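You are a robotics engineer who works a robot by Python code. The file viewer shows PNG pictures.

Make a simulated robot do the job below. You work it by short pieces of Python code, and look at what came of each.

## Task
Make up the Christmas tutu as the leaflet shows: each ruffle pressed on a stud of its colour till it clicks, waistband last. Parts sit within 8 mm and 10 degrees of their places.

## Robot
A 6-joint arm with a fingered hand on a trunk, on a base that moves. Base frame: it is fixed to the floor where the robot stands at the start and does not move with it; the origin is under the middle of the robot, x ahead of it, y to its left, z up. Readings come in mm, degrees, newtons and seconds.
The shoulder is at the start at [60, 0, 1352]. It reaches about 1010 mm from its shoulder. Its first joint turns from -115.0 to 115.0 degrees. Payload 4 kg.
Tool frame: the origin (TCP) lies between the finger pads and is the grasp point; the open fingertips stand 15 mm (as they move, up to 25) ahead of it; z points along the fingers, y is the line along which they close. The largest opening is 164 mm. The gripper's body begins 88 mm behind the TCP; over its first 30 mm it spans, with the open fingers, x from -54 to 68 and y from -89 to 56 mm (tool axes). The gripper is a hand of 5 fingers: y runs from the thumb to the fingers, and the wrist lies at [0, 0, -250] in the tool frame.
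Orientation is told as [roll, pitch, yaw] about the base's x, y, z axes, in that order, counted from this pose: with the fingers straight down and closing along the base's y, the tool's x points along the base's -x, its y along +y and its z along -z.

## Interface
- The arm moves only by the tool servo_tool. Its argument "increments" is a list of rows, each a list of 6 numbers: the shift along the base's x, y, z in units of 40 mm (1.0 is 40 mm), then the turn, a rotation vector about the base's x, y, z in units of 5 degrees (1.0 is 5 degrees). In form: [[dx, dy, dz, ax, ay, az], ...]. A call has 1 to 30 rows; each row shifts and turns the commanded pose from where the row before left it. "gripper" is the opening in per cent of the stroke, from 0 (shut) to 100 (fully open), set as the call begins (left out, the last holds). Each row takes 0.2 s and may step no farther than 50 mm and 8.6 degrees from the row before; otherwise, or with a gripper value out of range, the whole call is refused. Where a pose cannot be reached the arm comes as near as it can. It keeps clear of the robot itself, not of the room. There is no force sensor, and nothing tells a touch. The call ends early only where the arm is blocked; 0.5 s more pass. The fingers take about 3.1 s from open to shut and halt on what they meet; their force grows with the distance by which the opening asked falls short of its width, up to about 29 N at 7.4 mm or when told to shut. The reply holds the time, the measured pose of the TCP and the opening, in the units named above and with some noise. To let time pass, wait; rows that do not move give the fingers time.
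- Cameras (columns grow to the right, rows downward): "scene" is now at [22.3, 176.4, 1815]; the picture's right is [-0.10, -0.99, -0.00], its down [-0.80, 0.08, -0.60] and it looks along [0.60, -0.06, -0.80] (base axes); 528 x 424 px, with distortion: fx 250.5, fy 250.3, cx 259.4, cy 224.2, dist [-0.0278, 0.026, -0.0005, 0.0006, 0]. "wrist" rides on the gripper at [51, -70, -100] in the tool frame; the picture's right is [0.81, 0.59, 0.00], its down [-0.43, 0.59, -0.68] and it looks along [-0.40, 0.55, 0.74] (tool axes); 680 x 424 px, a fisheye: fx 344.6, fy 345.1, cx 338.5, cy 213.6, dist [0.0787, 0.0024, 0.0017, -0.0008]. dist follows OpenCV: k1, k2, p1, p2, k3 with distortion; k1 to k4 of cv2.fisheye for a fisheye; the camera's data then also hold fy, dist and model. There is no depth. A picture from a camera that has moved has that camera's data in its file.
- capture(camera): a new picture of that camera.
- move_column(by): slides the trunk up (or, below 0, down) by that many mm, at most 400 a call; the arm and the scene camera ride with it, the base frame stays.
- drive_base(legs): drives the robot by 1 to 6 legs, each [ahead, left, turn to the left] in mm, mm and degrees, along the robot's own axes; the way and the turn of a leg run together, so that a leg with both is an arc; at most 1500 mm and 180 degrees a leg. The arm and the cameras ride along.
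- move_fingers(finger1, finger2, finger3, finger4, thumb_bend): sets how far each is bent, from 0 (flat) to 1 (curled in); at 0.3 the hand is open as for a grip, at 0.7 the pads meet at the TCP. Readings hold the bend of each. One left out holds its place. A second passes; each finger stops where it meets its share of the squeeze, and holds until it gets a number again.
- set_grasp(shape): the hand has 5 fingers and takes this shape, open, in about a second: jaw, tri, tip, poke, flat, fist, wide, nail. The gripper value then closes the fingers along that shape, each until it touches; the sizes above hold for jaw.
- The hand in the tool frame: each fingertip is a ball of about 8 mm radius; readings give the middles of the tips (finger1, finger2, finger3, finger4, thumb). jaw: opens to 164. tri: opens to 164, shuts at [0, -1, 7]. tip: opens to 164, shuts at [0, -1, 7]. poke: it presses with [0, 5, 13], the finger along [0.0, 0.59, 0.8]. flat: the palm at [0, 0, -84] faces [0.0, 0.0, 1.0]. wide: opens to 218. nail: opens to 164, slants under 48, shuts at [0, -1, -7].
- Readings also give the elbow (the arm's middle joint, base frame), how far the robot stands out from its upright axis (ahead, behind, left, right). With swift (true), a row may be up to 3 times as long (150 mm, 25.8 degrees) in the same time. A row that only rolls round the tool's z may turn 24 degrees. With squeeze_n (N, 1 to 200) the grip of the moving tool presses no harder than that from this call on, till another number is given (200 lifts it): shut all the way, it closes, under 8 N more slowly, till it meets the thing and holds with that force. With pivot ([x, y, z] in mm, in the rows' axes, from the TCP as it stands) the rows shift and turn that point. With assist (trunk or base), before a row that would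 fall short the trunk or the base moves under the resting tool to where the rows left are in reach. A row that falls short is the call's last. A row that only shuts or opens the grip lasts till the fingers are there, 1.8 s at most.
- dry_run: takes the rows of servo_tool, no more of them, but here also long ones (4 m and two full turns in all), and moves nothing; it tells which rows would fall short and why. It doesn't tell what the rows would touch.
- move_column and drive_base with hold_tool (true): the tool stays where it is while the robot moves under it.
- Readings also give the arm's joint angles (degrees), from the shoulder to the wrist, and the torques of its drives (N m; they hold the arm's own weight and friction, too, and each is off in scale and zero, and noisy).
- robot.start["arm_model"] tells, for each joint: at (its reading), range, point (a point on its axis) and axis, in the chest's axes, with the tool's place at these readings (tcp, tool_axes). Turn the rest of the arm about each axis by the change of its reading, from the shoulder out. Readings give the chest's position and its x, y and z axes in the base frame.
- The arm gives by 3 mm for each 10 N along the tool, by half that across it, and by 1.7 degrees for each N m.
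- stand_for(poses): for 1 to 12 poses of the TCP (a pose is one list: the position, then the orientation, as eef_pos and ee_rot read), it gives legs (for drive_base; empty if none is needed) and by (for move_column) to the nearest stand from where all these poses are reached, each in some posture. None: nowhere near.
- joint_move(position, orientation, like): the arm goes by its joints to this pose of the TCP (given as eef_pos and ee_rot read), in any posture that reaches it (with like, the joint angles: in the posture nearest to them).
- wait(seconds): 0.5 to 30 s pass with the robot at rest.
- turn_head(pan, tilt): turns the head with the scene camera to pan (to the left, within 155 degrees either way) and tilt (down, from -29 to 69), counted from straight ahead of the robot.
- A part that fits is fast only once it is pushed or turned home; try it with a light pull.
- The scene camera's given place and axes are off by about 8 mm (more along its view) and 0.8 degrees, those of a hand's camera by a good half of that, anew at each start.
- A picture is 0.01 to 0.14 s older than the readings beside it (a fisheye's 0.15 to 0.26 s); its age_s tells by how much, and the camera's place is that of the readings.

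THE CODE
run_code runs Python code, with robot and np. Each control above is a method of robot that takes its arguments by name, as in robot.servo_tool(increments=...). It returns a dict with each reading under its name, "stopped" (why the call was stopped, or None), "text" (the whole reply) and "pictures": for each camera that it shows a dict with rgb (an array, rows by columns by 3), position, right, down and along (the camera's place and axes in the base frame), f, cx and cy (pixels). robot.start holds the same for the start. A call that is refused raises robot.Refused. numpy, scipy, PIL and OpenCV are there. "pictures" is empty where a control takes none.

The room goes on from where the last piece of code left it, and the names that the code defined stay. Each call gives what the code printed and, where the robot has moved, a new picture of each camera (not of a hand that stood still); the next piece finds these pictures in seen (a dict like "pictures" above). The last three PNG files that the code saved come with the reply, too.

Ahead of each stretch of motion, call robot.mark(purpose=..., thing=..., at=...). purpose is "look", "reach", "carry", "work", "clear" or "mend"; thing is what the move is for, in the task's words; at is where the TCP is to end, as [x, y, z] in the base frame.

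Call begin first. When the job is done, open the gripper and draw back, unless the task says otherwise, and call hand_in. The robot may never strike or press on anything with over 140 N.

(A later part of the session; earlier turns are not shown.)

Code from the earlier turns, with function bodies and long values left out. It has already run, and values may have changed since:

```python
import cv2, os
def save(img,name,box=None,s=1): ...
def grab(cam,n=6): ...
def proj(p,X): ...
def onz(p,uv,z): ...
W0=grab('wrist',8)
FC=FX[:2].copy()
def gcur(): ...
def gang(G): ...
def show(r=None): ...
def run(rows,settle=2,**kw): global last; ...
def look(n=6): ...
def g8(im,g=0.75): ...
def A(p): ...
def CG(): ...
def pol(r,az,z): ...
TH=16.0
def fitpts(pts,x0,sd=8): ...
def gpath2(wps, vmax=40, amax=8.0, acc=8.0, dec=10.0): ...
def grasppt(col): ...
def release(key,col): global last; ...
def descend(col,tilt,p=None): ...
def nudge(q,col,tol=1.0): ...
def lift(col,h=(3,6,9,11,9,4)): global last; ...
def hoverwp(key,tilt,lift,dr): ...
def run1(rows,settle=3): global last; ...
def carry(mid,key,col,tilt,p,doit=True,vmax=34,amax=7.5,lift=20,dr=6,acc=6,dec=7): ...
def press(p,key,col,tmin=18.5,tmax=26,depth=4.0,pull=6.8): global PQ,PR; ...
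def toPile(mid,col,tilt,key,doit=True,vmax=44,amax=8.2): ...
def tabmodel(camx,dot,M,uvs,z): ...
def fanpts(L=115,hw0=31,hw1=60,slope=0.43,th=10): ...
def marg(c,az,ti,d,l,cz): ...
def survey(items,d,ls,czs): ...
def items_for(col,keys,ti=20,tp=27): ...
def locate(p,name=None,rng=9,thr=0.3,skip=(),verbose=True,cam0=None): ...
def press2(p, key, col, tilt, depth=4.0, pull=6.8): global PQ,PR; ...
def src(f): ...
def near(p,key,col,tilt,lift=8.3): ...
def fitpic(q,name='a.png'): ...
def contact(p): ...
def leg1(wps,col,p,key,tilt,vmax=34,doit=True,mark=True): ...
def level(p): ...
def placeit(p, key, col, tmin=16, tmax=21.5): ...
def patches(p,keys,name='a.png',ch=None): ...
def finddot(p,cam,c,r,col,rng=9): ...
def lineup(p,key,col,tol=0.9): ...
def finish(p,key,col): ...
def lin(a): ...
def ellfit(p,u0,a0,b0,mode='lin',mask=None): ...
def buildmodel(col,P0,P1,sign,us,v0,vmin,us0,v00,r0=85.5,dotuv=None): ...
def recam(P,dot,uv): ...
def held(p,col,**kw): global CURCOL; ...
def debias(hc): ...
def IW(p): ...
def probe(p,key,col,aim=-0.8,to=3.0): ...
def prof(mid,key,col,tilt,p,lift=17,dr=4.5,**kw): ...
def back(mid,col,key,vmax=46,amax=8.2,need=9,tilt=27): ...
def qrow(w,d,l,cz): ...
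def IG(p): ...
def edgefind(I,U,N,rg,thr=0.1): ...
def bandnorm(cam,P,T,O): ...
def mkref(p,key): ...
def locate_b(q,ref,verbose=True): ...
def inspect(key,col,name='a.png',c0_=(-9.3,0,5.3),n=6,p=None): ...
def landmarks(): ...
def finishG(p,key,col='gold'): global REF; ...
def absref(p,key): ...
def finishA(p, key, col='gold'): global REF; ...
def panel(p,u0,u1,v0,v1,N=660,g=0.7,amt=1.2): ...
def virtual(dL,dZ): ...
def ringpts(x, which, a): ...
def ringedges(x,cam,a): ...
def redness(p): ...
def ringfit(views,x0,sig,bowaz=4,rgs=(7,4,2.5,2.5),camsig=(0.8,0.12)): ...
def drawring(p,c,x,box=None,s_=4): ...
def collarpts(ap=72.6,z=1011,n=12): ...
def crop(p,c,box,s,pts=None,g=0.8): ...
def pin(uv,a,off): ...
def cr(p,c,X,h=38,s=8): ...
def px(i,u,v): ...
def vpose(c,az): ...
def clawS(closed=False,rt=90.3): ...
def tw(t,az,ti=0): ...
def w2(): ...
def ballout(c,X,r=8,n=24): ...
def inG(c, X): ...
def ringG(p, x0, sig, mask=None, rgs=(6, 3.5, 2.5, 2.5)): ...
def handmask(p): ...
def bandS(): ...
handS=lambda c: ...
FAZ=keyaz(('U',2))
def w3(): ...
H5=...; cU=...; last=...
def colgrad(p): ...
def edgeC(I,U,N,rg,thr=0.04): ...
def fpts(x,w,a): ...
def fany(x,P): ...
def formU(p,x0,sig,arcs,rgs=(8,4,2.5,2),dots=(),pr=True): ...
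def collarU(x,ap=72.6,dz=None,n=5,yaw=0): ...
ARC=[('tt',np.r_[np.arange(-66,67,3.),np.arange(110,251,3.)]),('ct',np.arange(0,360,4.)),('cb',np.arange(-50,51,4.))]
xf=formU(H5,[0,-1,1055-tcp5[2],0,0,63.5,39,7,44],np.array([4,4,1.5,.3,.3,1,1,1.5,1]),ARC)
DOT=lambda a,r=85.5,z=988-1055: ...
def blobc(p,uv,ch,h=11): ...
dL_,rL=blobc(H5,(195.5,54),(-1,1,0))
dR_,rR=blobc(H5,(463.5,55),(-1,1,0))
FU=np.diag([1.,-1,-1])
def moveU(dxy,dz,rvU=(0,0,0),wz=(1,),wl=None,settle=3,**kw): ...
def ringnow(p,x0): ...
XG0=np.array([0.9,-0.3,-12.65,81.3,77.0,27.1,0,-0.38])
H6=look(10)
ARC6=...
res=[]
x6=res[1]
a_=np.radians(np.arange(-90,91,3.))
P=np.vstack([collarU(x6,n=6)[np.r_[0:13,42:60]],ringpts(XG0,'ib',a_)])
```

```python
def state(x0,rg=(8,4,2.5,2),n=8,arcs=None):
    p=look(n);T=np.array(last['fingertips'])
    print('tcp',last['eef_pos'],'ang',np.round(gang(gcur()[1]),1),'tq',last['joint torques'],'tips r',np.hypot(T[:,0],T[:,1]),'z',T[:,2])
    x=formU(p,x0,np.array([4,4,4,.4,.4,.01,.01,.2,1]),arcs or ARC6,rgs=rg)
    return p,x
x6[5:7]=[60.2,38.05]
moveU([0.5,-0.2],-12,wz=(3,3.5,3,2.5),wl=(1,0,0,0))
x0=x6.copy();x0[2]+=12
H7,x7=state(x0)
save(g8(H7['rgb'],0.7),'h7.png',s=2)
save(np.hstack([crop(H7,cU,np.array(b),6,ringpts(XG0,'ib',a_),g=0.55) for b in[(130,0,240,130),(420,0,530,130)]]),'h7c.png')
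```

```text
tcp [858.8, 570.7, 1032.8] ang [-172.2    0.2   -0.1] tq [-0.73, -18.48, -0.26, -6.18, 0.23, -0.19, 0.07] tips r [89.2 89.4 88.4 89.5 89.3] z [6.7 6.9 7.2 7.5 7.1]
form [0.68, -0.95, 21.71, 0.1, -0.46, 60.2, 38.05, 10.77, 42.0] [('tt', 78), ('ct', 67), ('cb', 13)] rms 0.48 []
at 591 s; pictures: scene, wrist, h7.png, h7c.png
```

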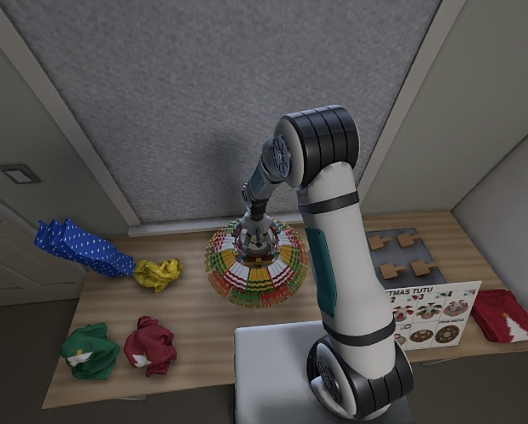

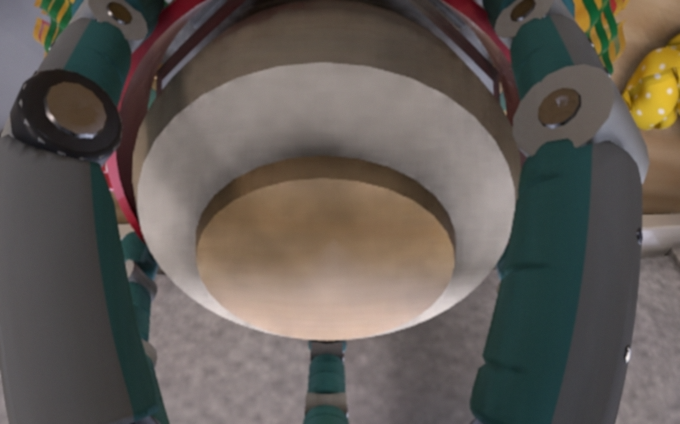

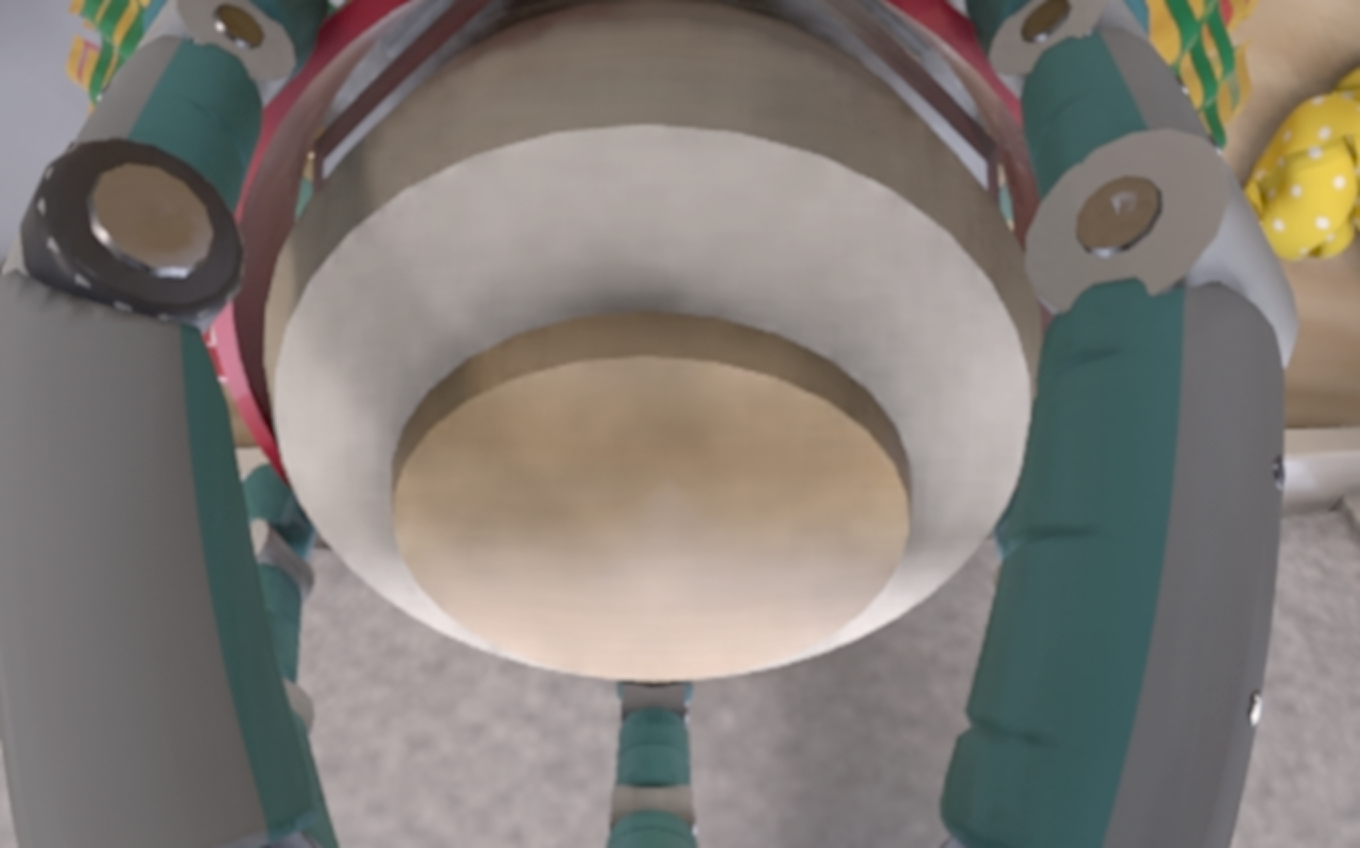

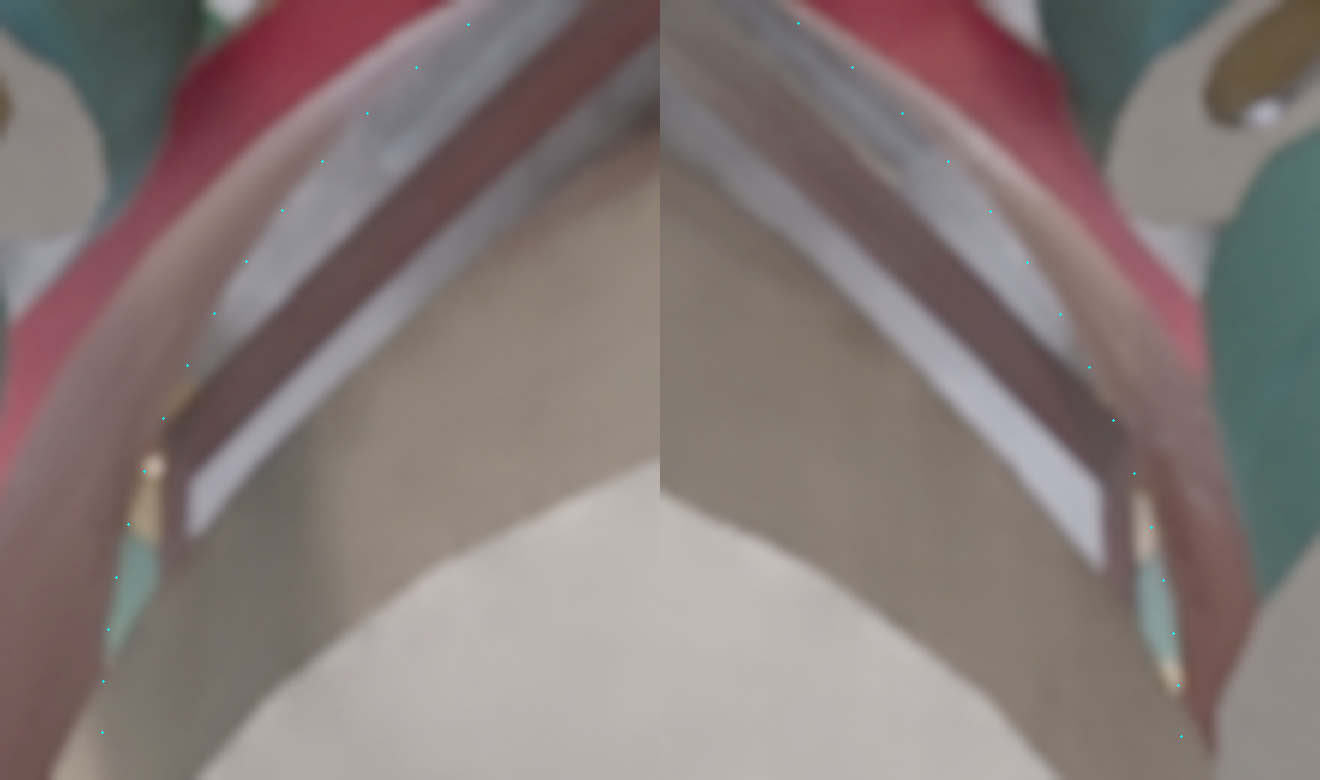

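```python
robot.mark(purpose='work',thing='waistband',at=[float(FC[0]),float(FC[1]),1013.])
moveU([0,-0.2],-21,wz=(3,5,5,3.5,2.5,2),wl=(1,0,0,0,0,0))
ARC8=[('tt',np.r_[np.arange(-60,61,3.),np.arange(120,150,3.),np.arange(212,242,3.)]),('ct',np.r_[np.arange(-130,131,4.)]),('cb',np.arange(-50,51,4.))]
x0=x7.copy();x0[2]+=18.5
H8,x8=state(x0,rg=(10,5,2.5,2),arcs=ARC8)
save(g8(H8['rgb'],0.7),'h8.png',s=2)
SH8=grab('scene',10);save(g8(SH8['rgb'],0.7),'sh8.png',box=(205,200,310,290),s=12)
```

```text
tcp [858.1, 573.0, 1017.6] ang [-172.4    0.1   -0.1] tq [-1.47, -14.3, -0.57, -4.94, 0.26, -0.97, 0.09] tips r [89.2 88.7 89.7 89.2 89.9] z [6.7 6.6 6.8 6.3 5.8]
form [0.71, -0.26, 37.52, -0.11, -0.1, 60.2, 38.05, 10.94, 42.0] [('tt', 50), ('ct', 63), ('cb', 16)] rms 0.61 []
at 593 s; pictures: scene, wrist, h8.png, sh8.png
```

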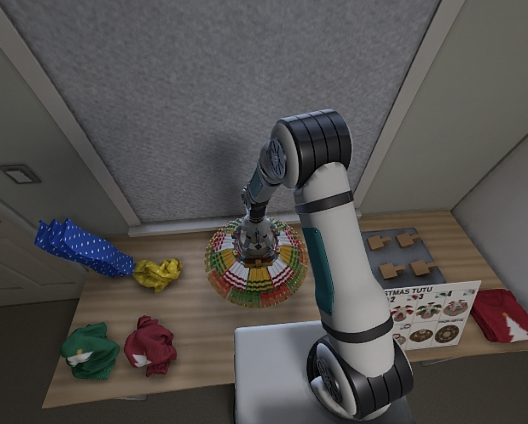

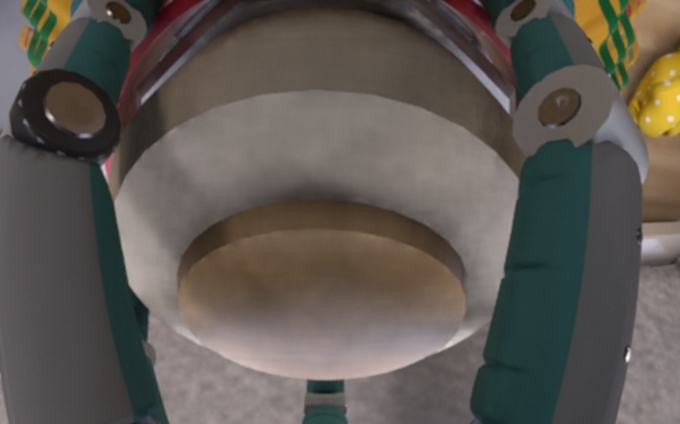

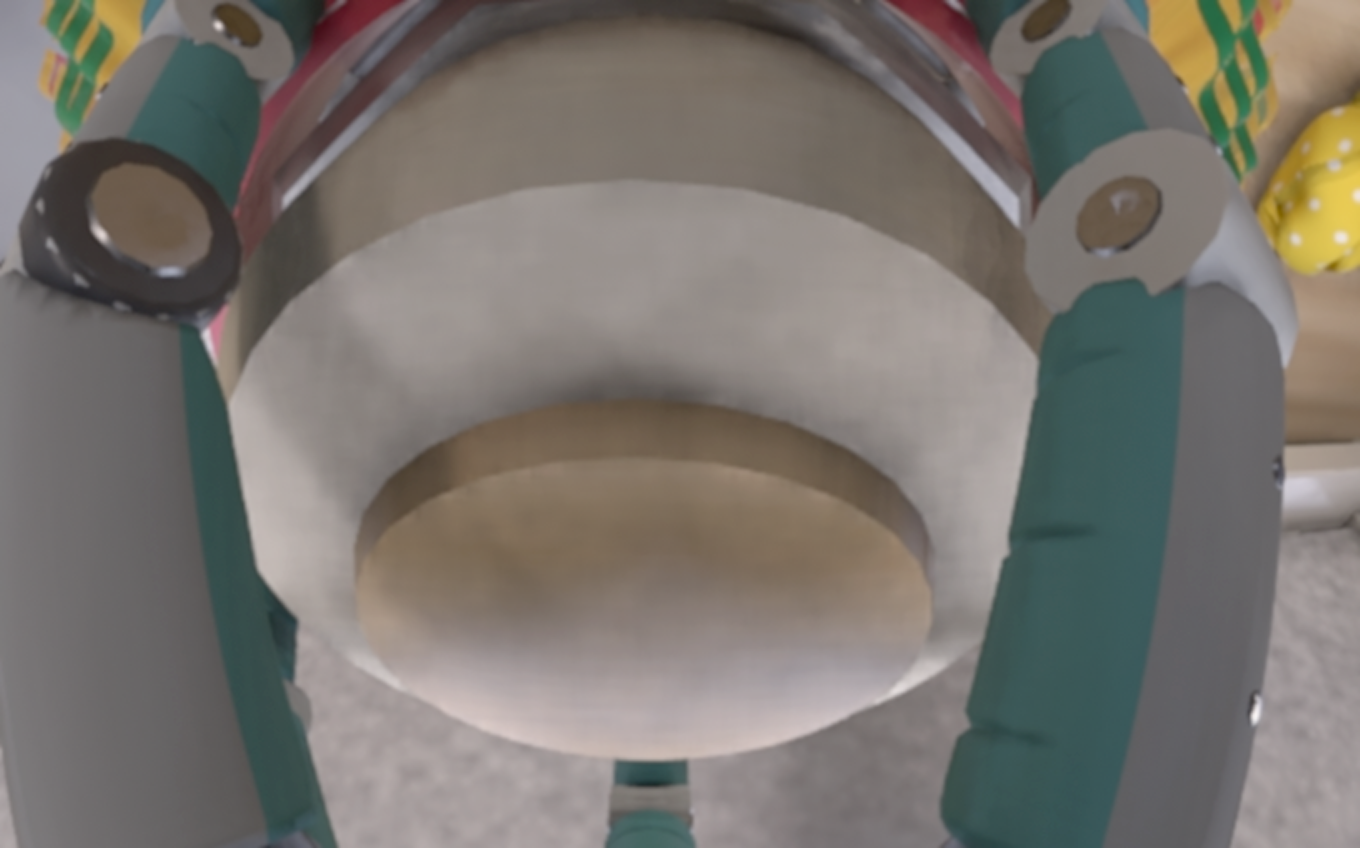

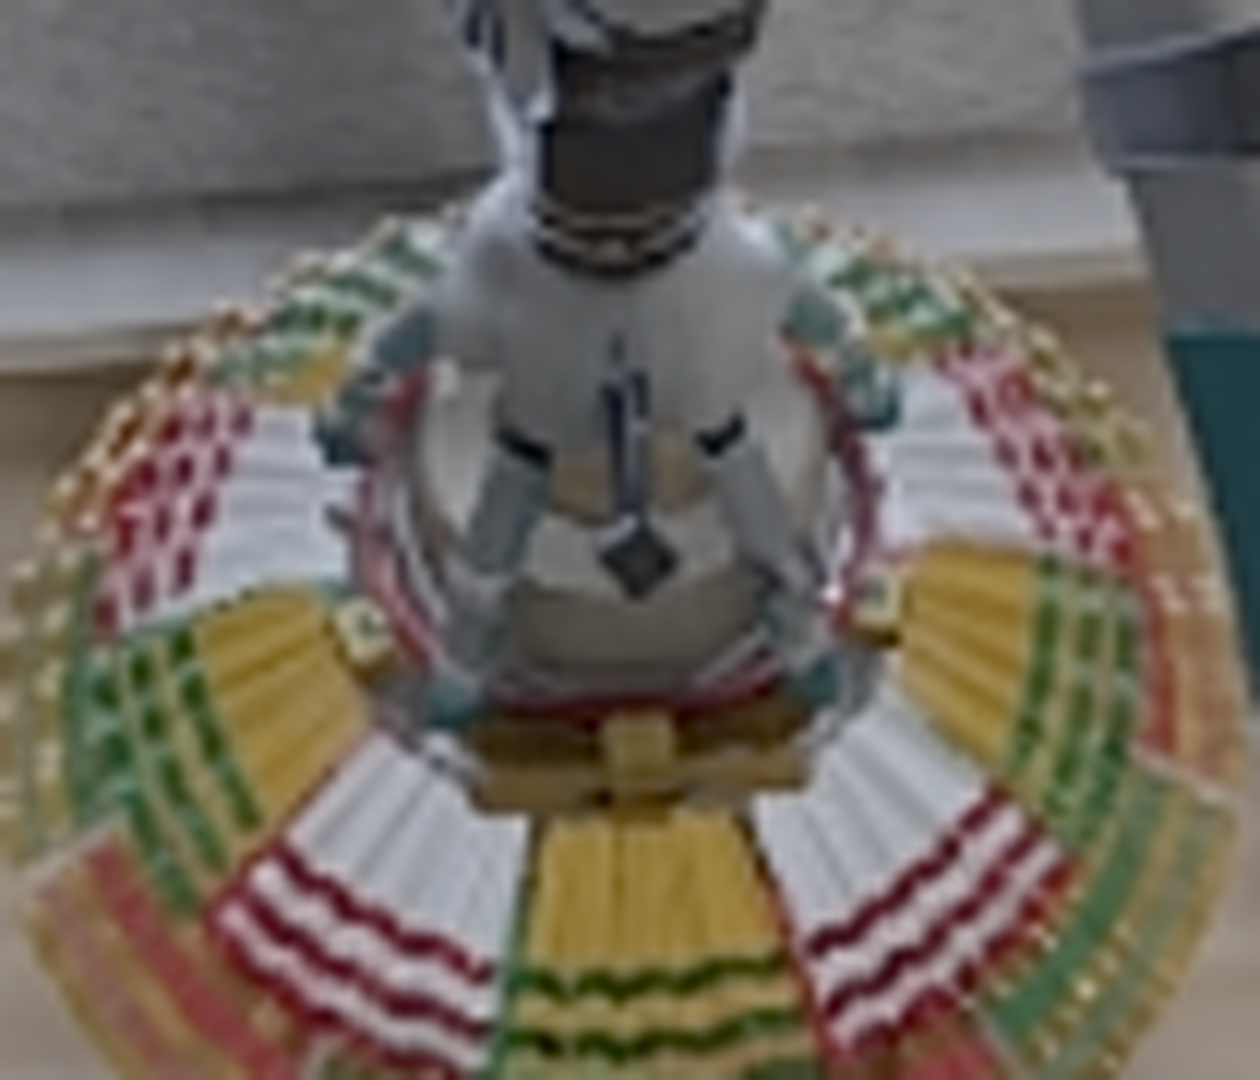

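```python
print(TH)
save(np.vstack([np.hstack([crop(p,cU,np.array(b),6,np.vstack([ringpts(XG0,'ot',a_),ringpts(XG0,'it',a_)]),g=0.55) for b in[(130,0,240,100),(420,0,530,100)]]) for p in(H7,H8)]),'h8c.png')
```

```text
16.0
at 593 s; pictures: h8c.png
```

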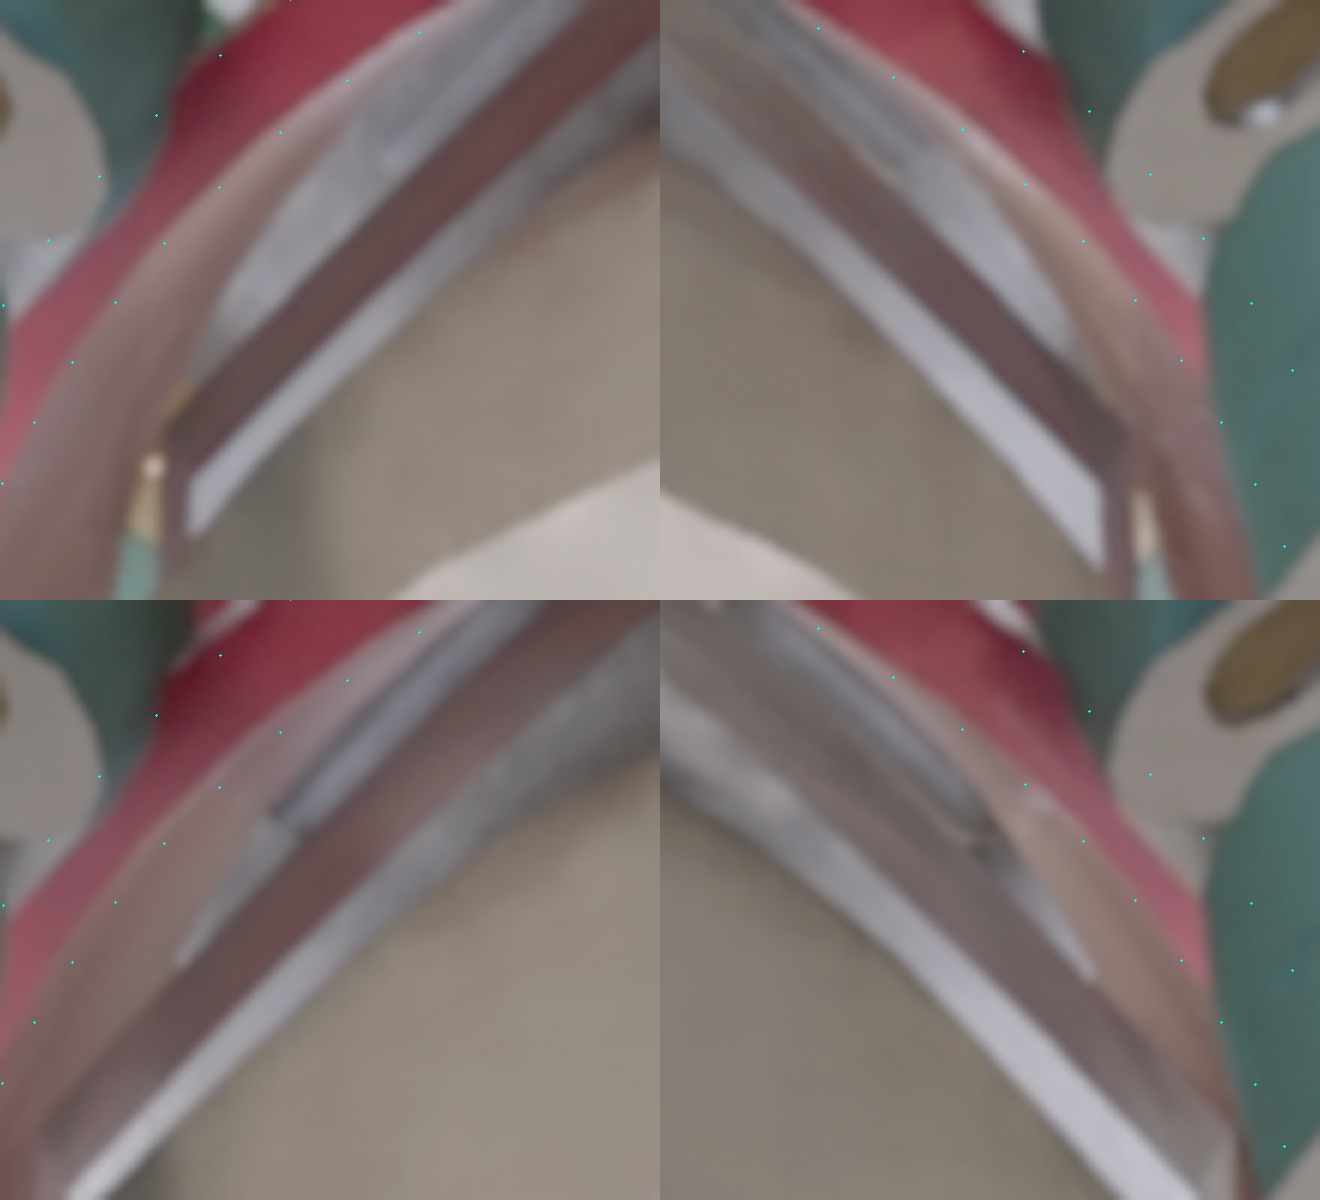

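```python
moveU([0,0],8.5,wz=(1,1,1))
x0=x8.copy();x0[2]-=2.5
H9,x9=state(x0,rg=(10,5,2.5,2),arcs=ARC8)
print('hand rose',x8[2]-x9[2])
save(np.vstack([np.hstack([crop(p,cU,np.array(b),6,np.vstack([ringpts(XG0,'ot',a_),ringpts(XG0,'it',a_)]),g=0.55) for b in[(130,0,240,100),(420,0,530,100)]]) for p in(H8,H9)]),'h9c.png')
```

```text
tcp [859.8, 571.6, 1019.8] ang [-172.3    0.3   -0. ] tq [-0.42, -18.2, -0.24, -5.99, 0.21, -0.23, 0.06] tips r [88.7 88.7 89.3 89.2 89.7] z [5.6 6.4 6.9 6.3 7.2]
form [0.55, -0.92, 33.86, 0.02, -0.21, 60.2, 38.06, 11.04, 42.0] [('tt', 56), ('ct', 62), ('cb', 18)] rms 0.57 []
hand rose 3.6638087987004155
at 594 s; pictures: scene, wrist, h9c.png
```

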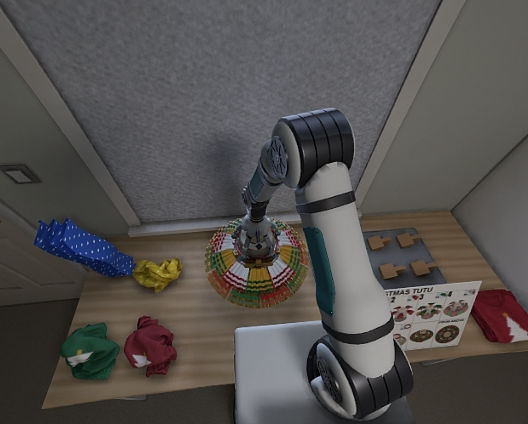

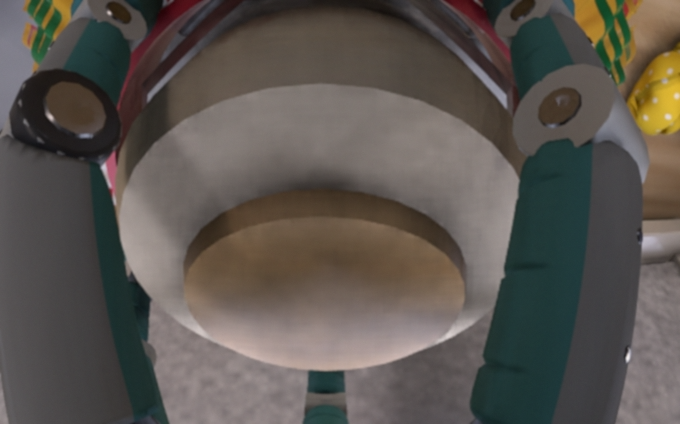

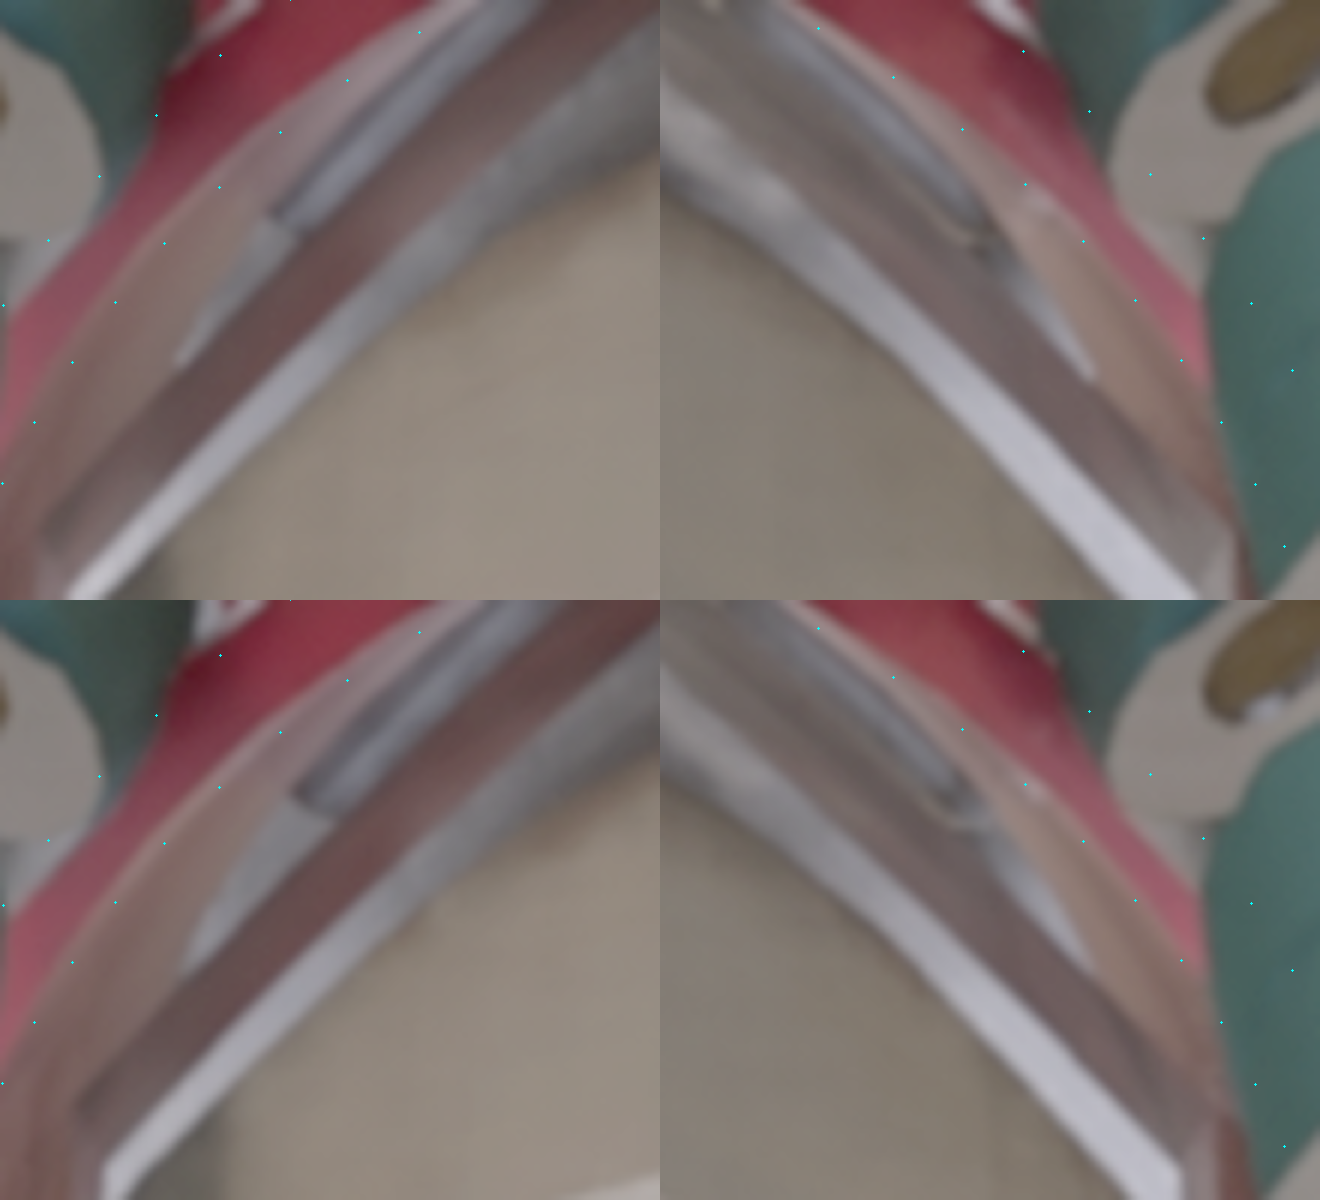

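```python
moveU([-0.2,-0.3],-13.5,wz=(3,3,3,2.5,2),wl=(1,0,0,0,0))
x0=x8.copy();x0[2]+=1.5
H10,x10=state(x0,rg=(10,5,2.5,2),arcs=ARC8)
print('hand lower than at the first press by',x10[2]-x8[2])
save(np.vstack([np.hstack([crop(p,cU,np.array(b),6,np.vstack([ringpts(XG0,'ot',a_),ringpts(XG0,'it',a_)]),g=0.55) for b in[(130,0,240,100),(420,0,530,100)]]) for p in(H8,H10)]),'h10c.png')
save(g8(H10['rgb'],0.7),'h10.png',s=2)
```

```text
tcp [860.4, 571.1, 1017.3] ang [-172.3    0.3   -0.2] tq [-1.15, -9.26, -0.33, -2.98, 0.42, -1.43, 0.09] tips r [88.7 88.5 88.2 88.5 90.4] z [5.6 7.1 7.  6.  5.9]
form [1.2, -0.42, 38.05, -0.07, -0.2, 60.2, 38.06, 11.0, 42.0] [('tt', 49), ('ct', 61), ('cb', 18)] rms 0.63 []
hand lower than at the first press by 0.532199442879282
at 596 s; pictures: scene, wrist, h10c.png, h10.png
```

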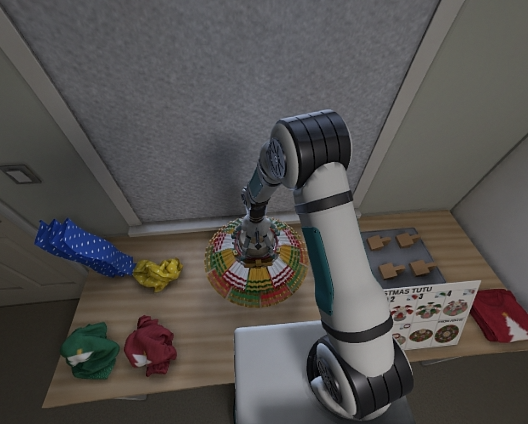

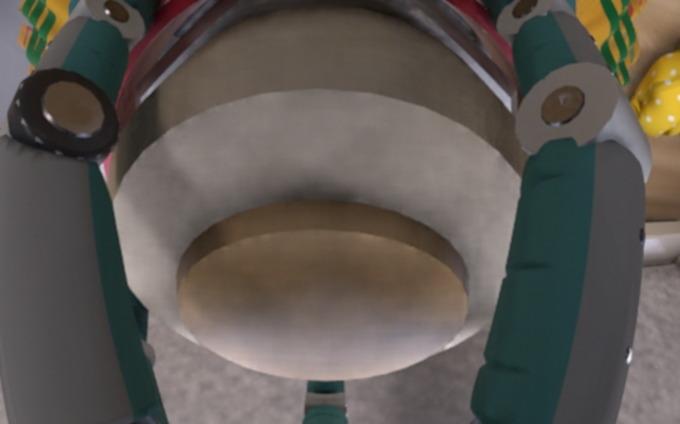

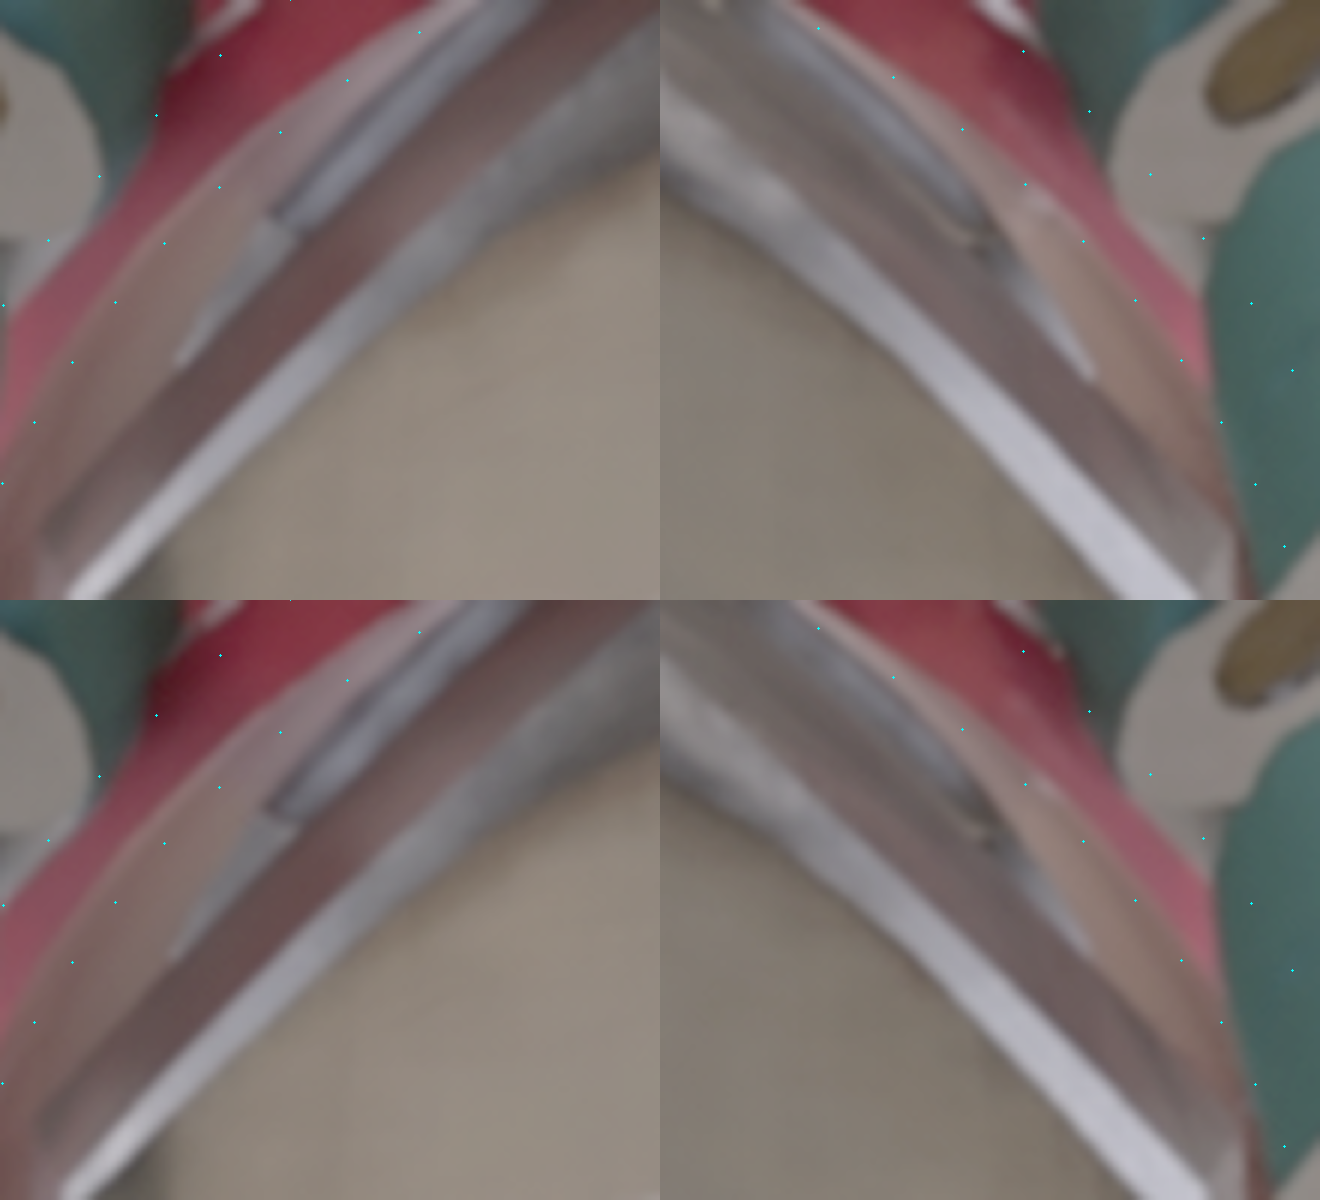

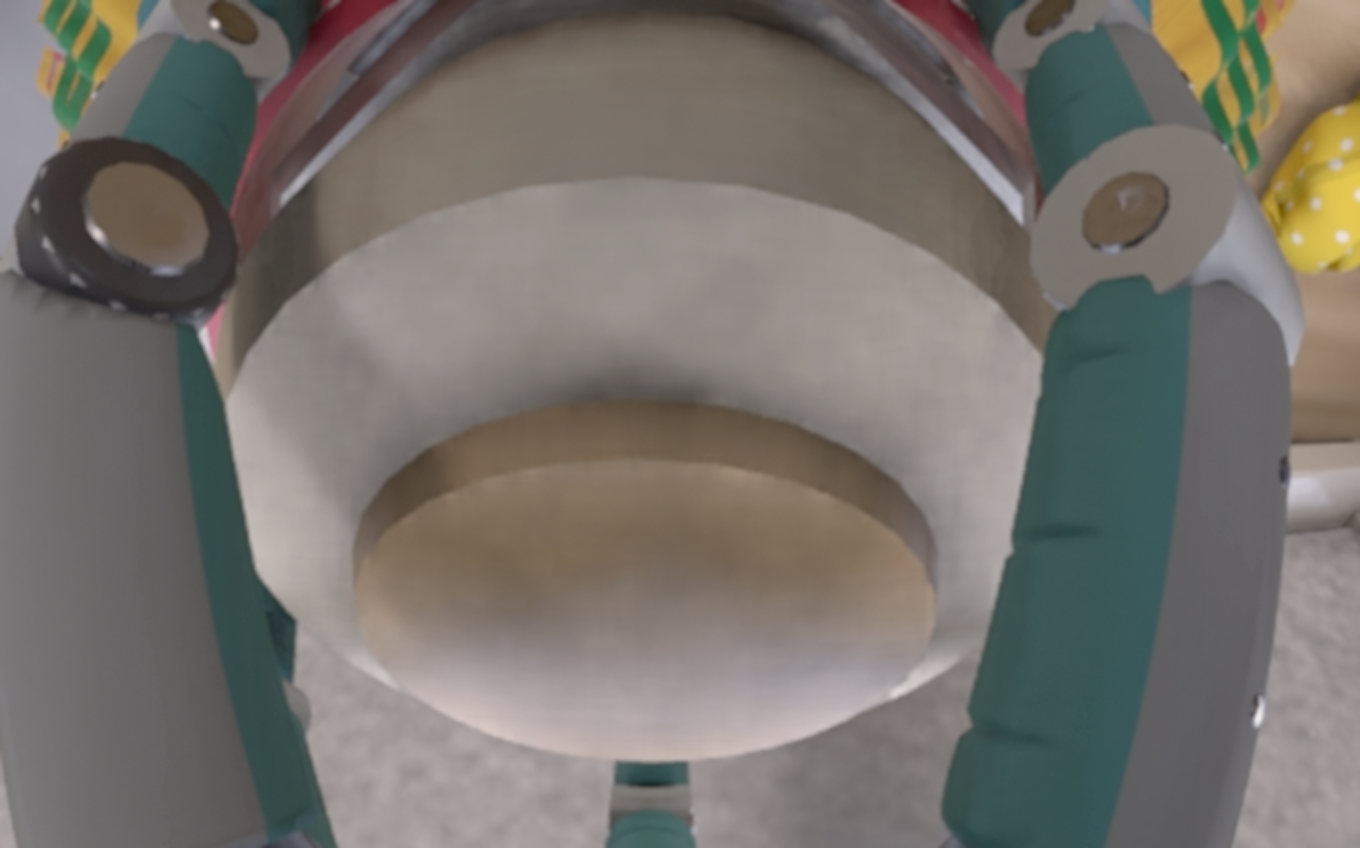

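```python
im=panel(W0,0.73,1.0,0.55,1,N=660,g=0.8,amt=1.8).astype(np.float32)
cx,cy=303.,401.
th=np.radians(np.linspace(-180,180,1080));rr=np.linspace(60,270,315)
mx=(cx+rr[:,None]*np.sin(th)[None]).astype(np.float32);my=(cy+rr[:,None]*np.cos(th)[None]*1.015).astype(np.float32)
pol_=cv2.remap(im,mx,my,cv2.INTER_LINEAR)
gold=(pol_[...,0]+pol_[...,1])/2-pol_[...,2]-np.maximum(pol_[...,0]-pol_[...,1]-25,0)
band=gold[(rr>92)&(rr<122)].mean(0)
print([(int(a),int(band[np.abs(np.degrees(th)-a)<6].mean())) for a in range(-180,180,12)])
save(np.vstack([np.clip(pol_*1.35,0,255),np.repeat(np.clip(gold*5,0,255)[...,None],3,2)]).astype(np.uint8),'polar.png')
SH10=grab('scene',12)
sc_=A(SH10)
K=[pol(90,a,1020) for a in(FAZ-10,FAZ,FAZ+10)]
save(np.hstack([crop(SH10,sc_,np.array((228,232,288,282)),11,PP,g=0.6) for PP in(None,np.array(K+[pol(85.5,FAZ+36*k,988) for k in range(-2,3)]))]),'sh10.png')
```

```text
[(-180, 9), (-168, 11), (-156, 18), (-144, 22), (-132, 18), (-120, 14), (-108, 11), (-96, 10), (-84, 15), (-72, 22), (-60, 15), (-48, 11), (-36, 11), (-24, 11), (-12, 17), (0, 27), (12, 18), (24, 13), (36, 12), (48, 11), (60, 19), (72, 27), (84, 18), (96, 11), (108, 10), (120, 12), (132, 20), (144, 24), (156, 15), (168, 12)]
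at 596 s; pictures: polar.png, sh10.png
```

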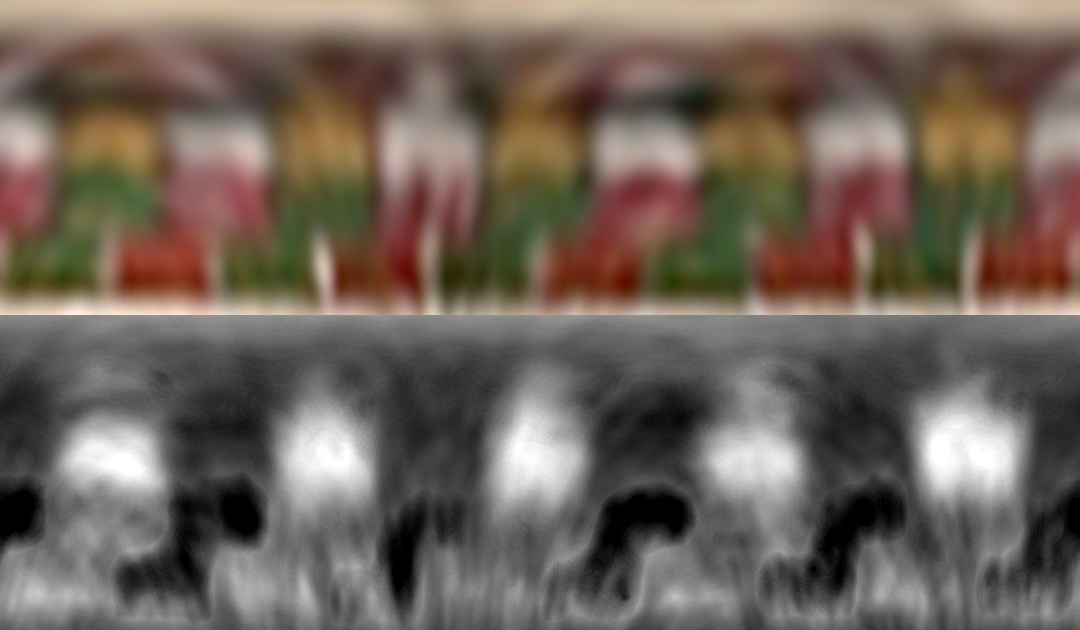

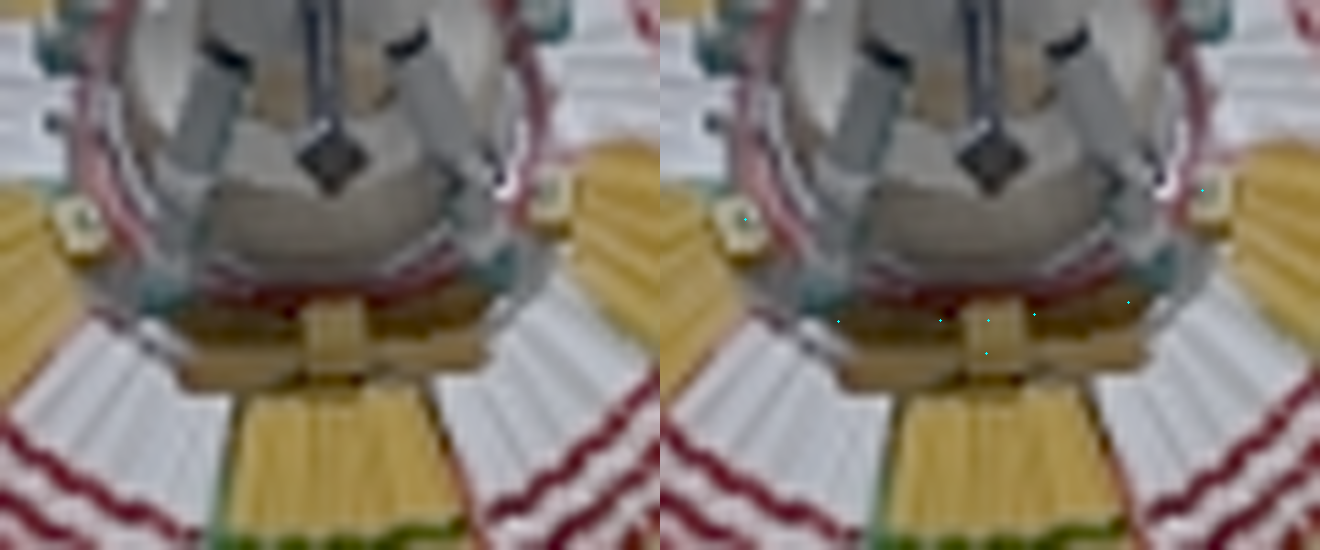

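```python
moveU([0,0],13,wz=(4,4,3,2))
x0=x9.copy()
H11,x11=state(x0,rg=(10,5,2.5,2),arcs=ARC8)
print('hand rose',x10[2]-x11[2])
save(np.vstack([np.hstack([crop(p,cU,np.array(b),6,np.vstack([ringpts(XG0,'ot',a_),ringpts(XG0,'it',a_)]),g=0.55) for b in[(130,0,240,100),(420,0,530,100)]]) for p in(H9,H11)]),'h11c.png')
```

```text
tcp [857.8, 571.5, 1019.7] ang [-172.3    0.3   -0. ] tq [-0.7, -18.3, -0.54, -5.68, 0.2, -0.2, 0.11] tips r [88.7 88.5 88.2 88.5 90.4] z [5.6 7.1 7.  6.  5.9]
form [0.44, -0.92, 34.66, 0.01, -0.21, 60.19, 38.06, 11.03, 42.0] [('tt', 55), ('ct', 62), ('cb', 17)] rms 0.56 []
hand rose 3.391662245970238
at 597 s; pictures: scene, wrist, h11c.png
```

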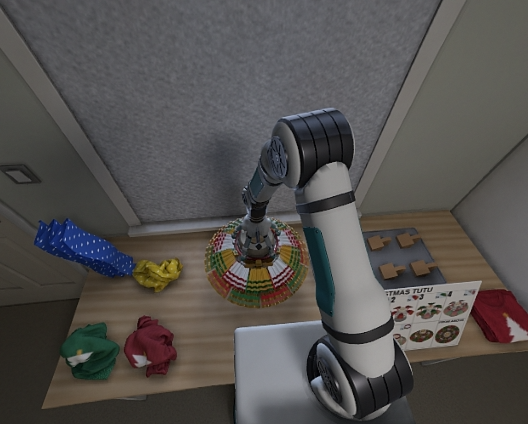

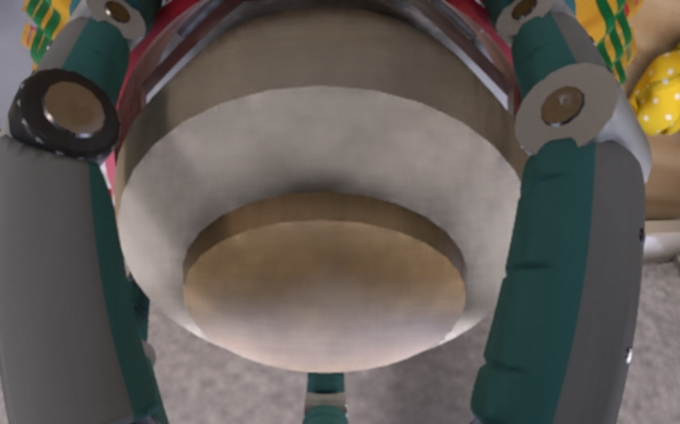

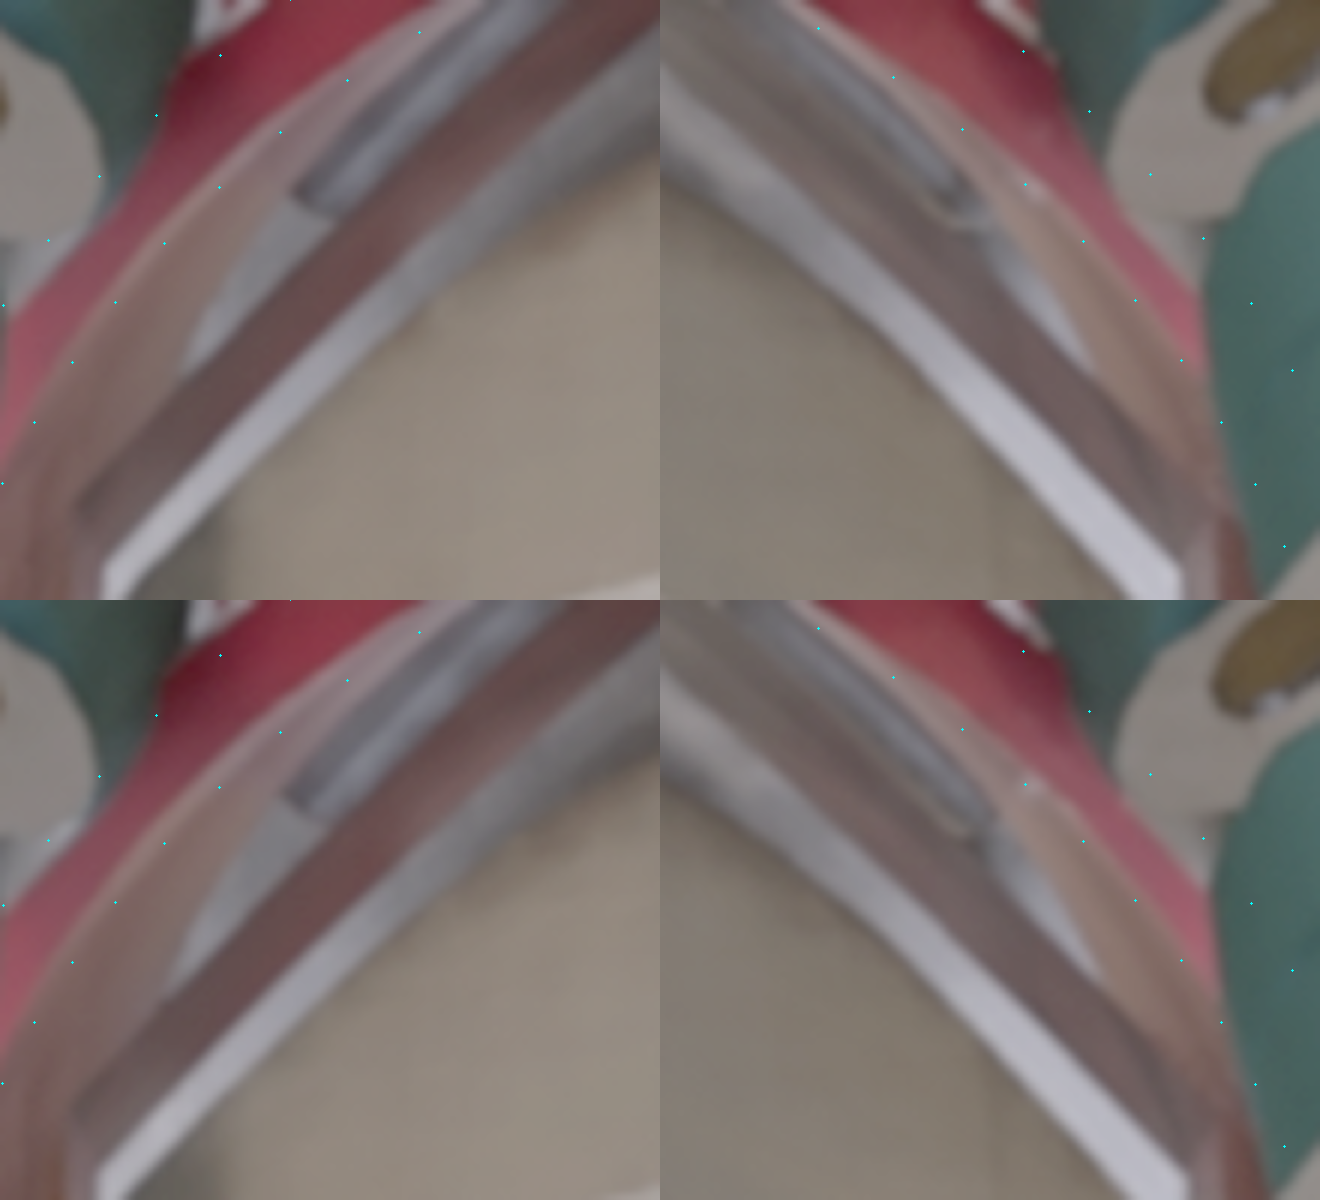

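```python
robot.mark(purpose='carry',thing='waistband',at=[float(FC[0]),float(FC[1]),1016.5])
moveU([0,0],-4.0,wz=(2.5,1.5))
H12,x12=state(x10,rg=(10,5,2.5,2),arcs=ARC8)
robot.mark(purpose='clear',thing='waistband',at=[float(FC[0]),float(FC[1]),1110.])
last=robot.move_fingers(finger1=0.27,finger2=0.27,finger3=0.27,finger4=0.27,thumb_bend=0.27)
H13,x13=state(x12,rg=(6,4,2.5,2),arcs=ARC8)
save(np.vstack([np.hstack([crop(p,cU,np.array(b),6,np.vstack([ringpts(XG0,'ot',a_),ringpts(XG0,'it',a_)]),g=0.55) for b in[(130,0,240,100),(420,0,530,100)]]) for p in(H12,H13)]),'h13c.png')
```

```text
tcp [858.4, 570.2, 1018.1] ang [-172.3    0.3   -0.2] tq [-1.03, -17.32, -0.35, -6.02, 0.25, -0.28, 0.11] tips r [88.7 88.5 88.2 88.5 90.4] z [5.6 7.1 7.  6.  5.9]
form [0.71, -0.63, 37.26, -0.14, -0.15, 60.19, 38.06, 10.99, 42.0] [('tt', 50), ('ct', 63), ('cb', 17)] rms 0.60 []
tcp [858.5, 571.7, 1017.1] ang [-172.3    0.3   -0. ] tq [-0.55, -18.79, -0.26, -5.78, 0.22, -0.12, 0.1] tips r [93.4 94.8 94.8 94.5 95.6] z [4.3 4.9 5.3 5.5 3.9]
form [0.6, -0.55, 38.31, -0.02, -0.19, 60.19, 38.06, 11.03, 42.0] [('tt', 49), ('ct', 63), ('cb', 18)] rms 0.64 []
at 599 s; pictures: scene, wrist, h13c.png
```

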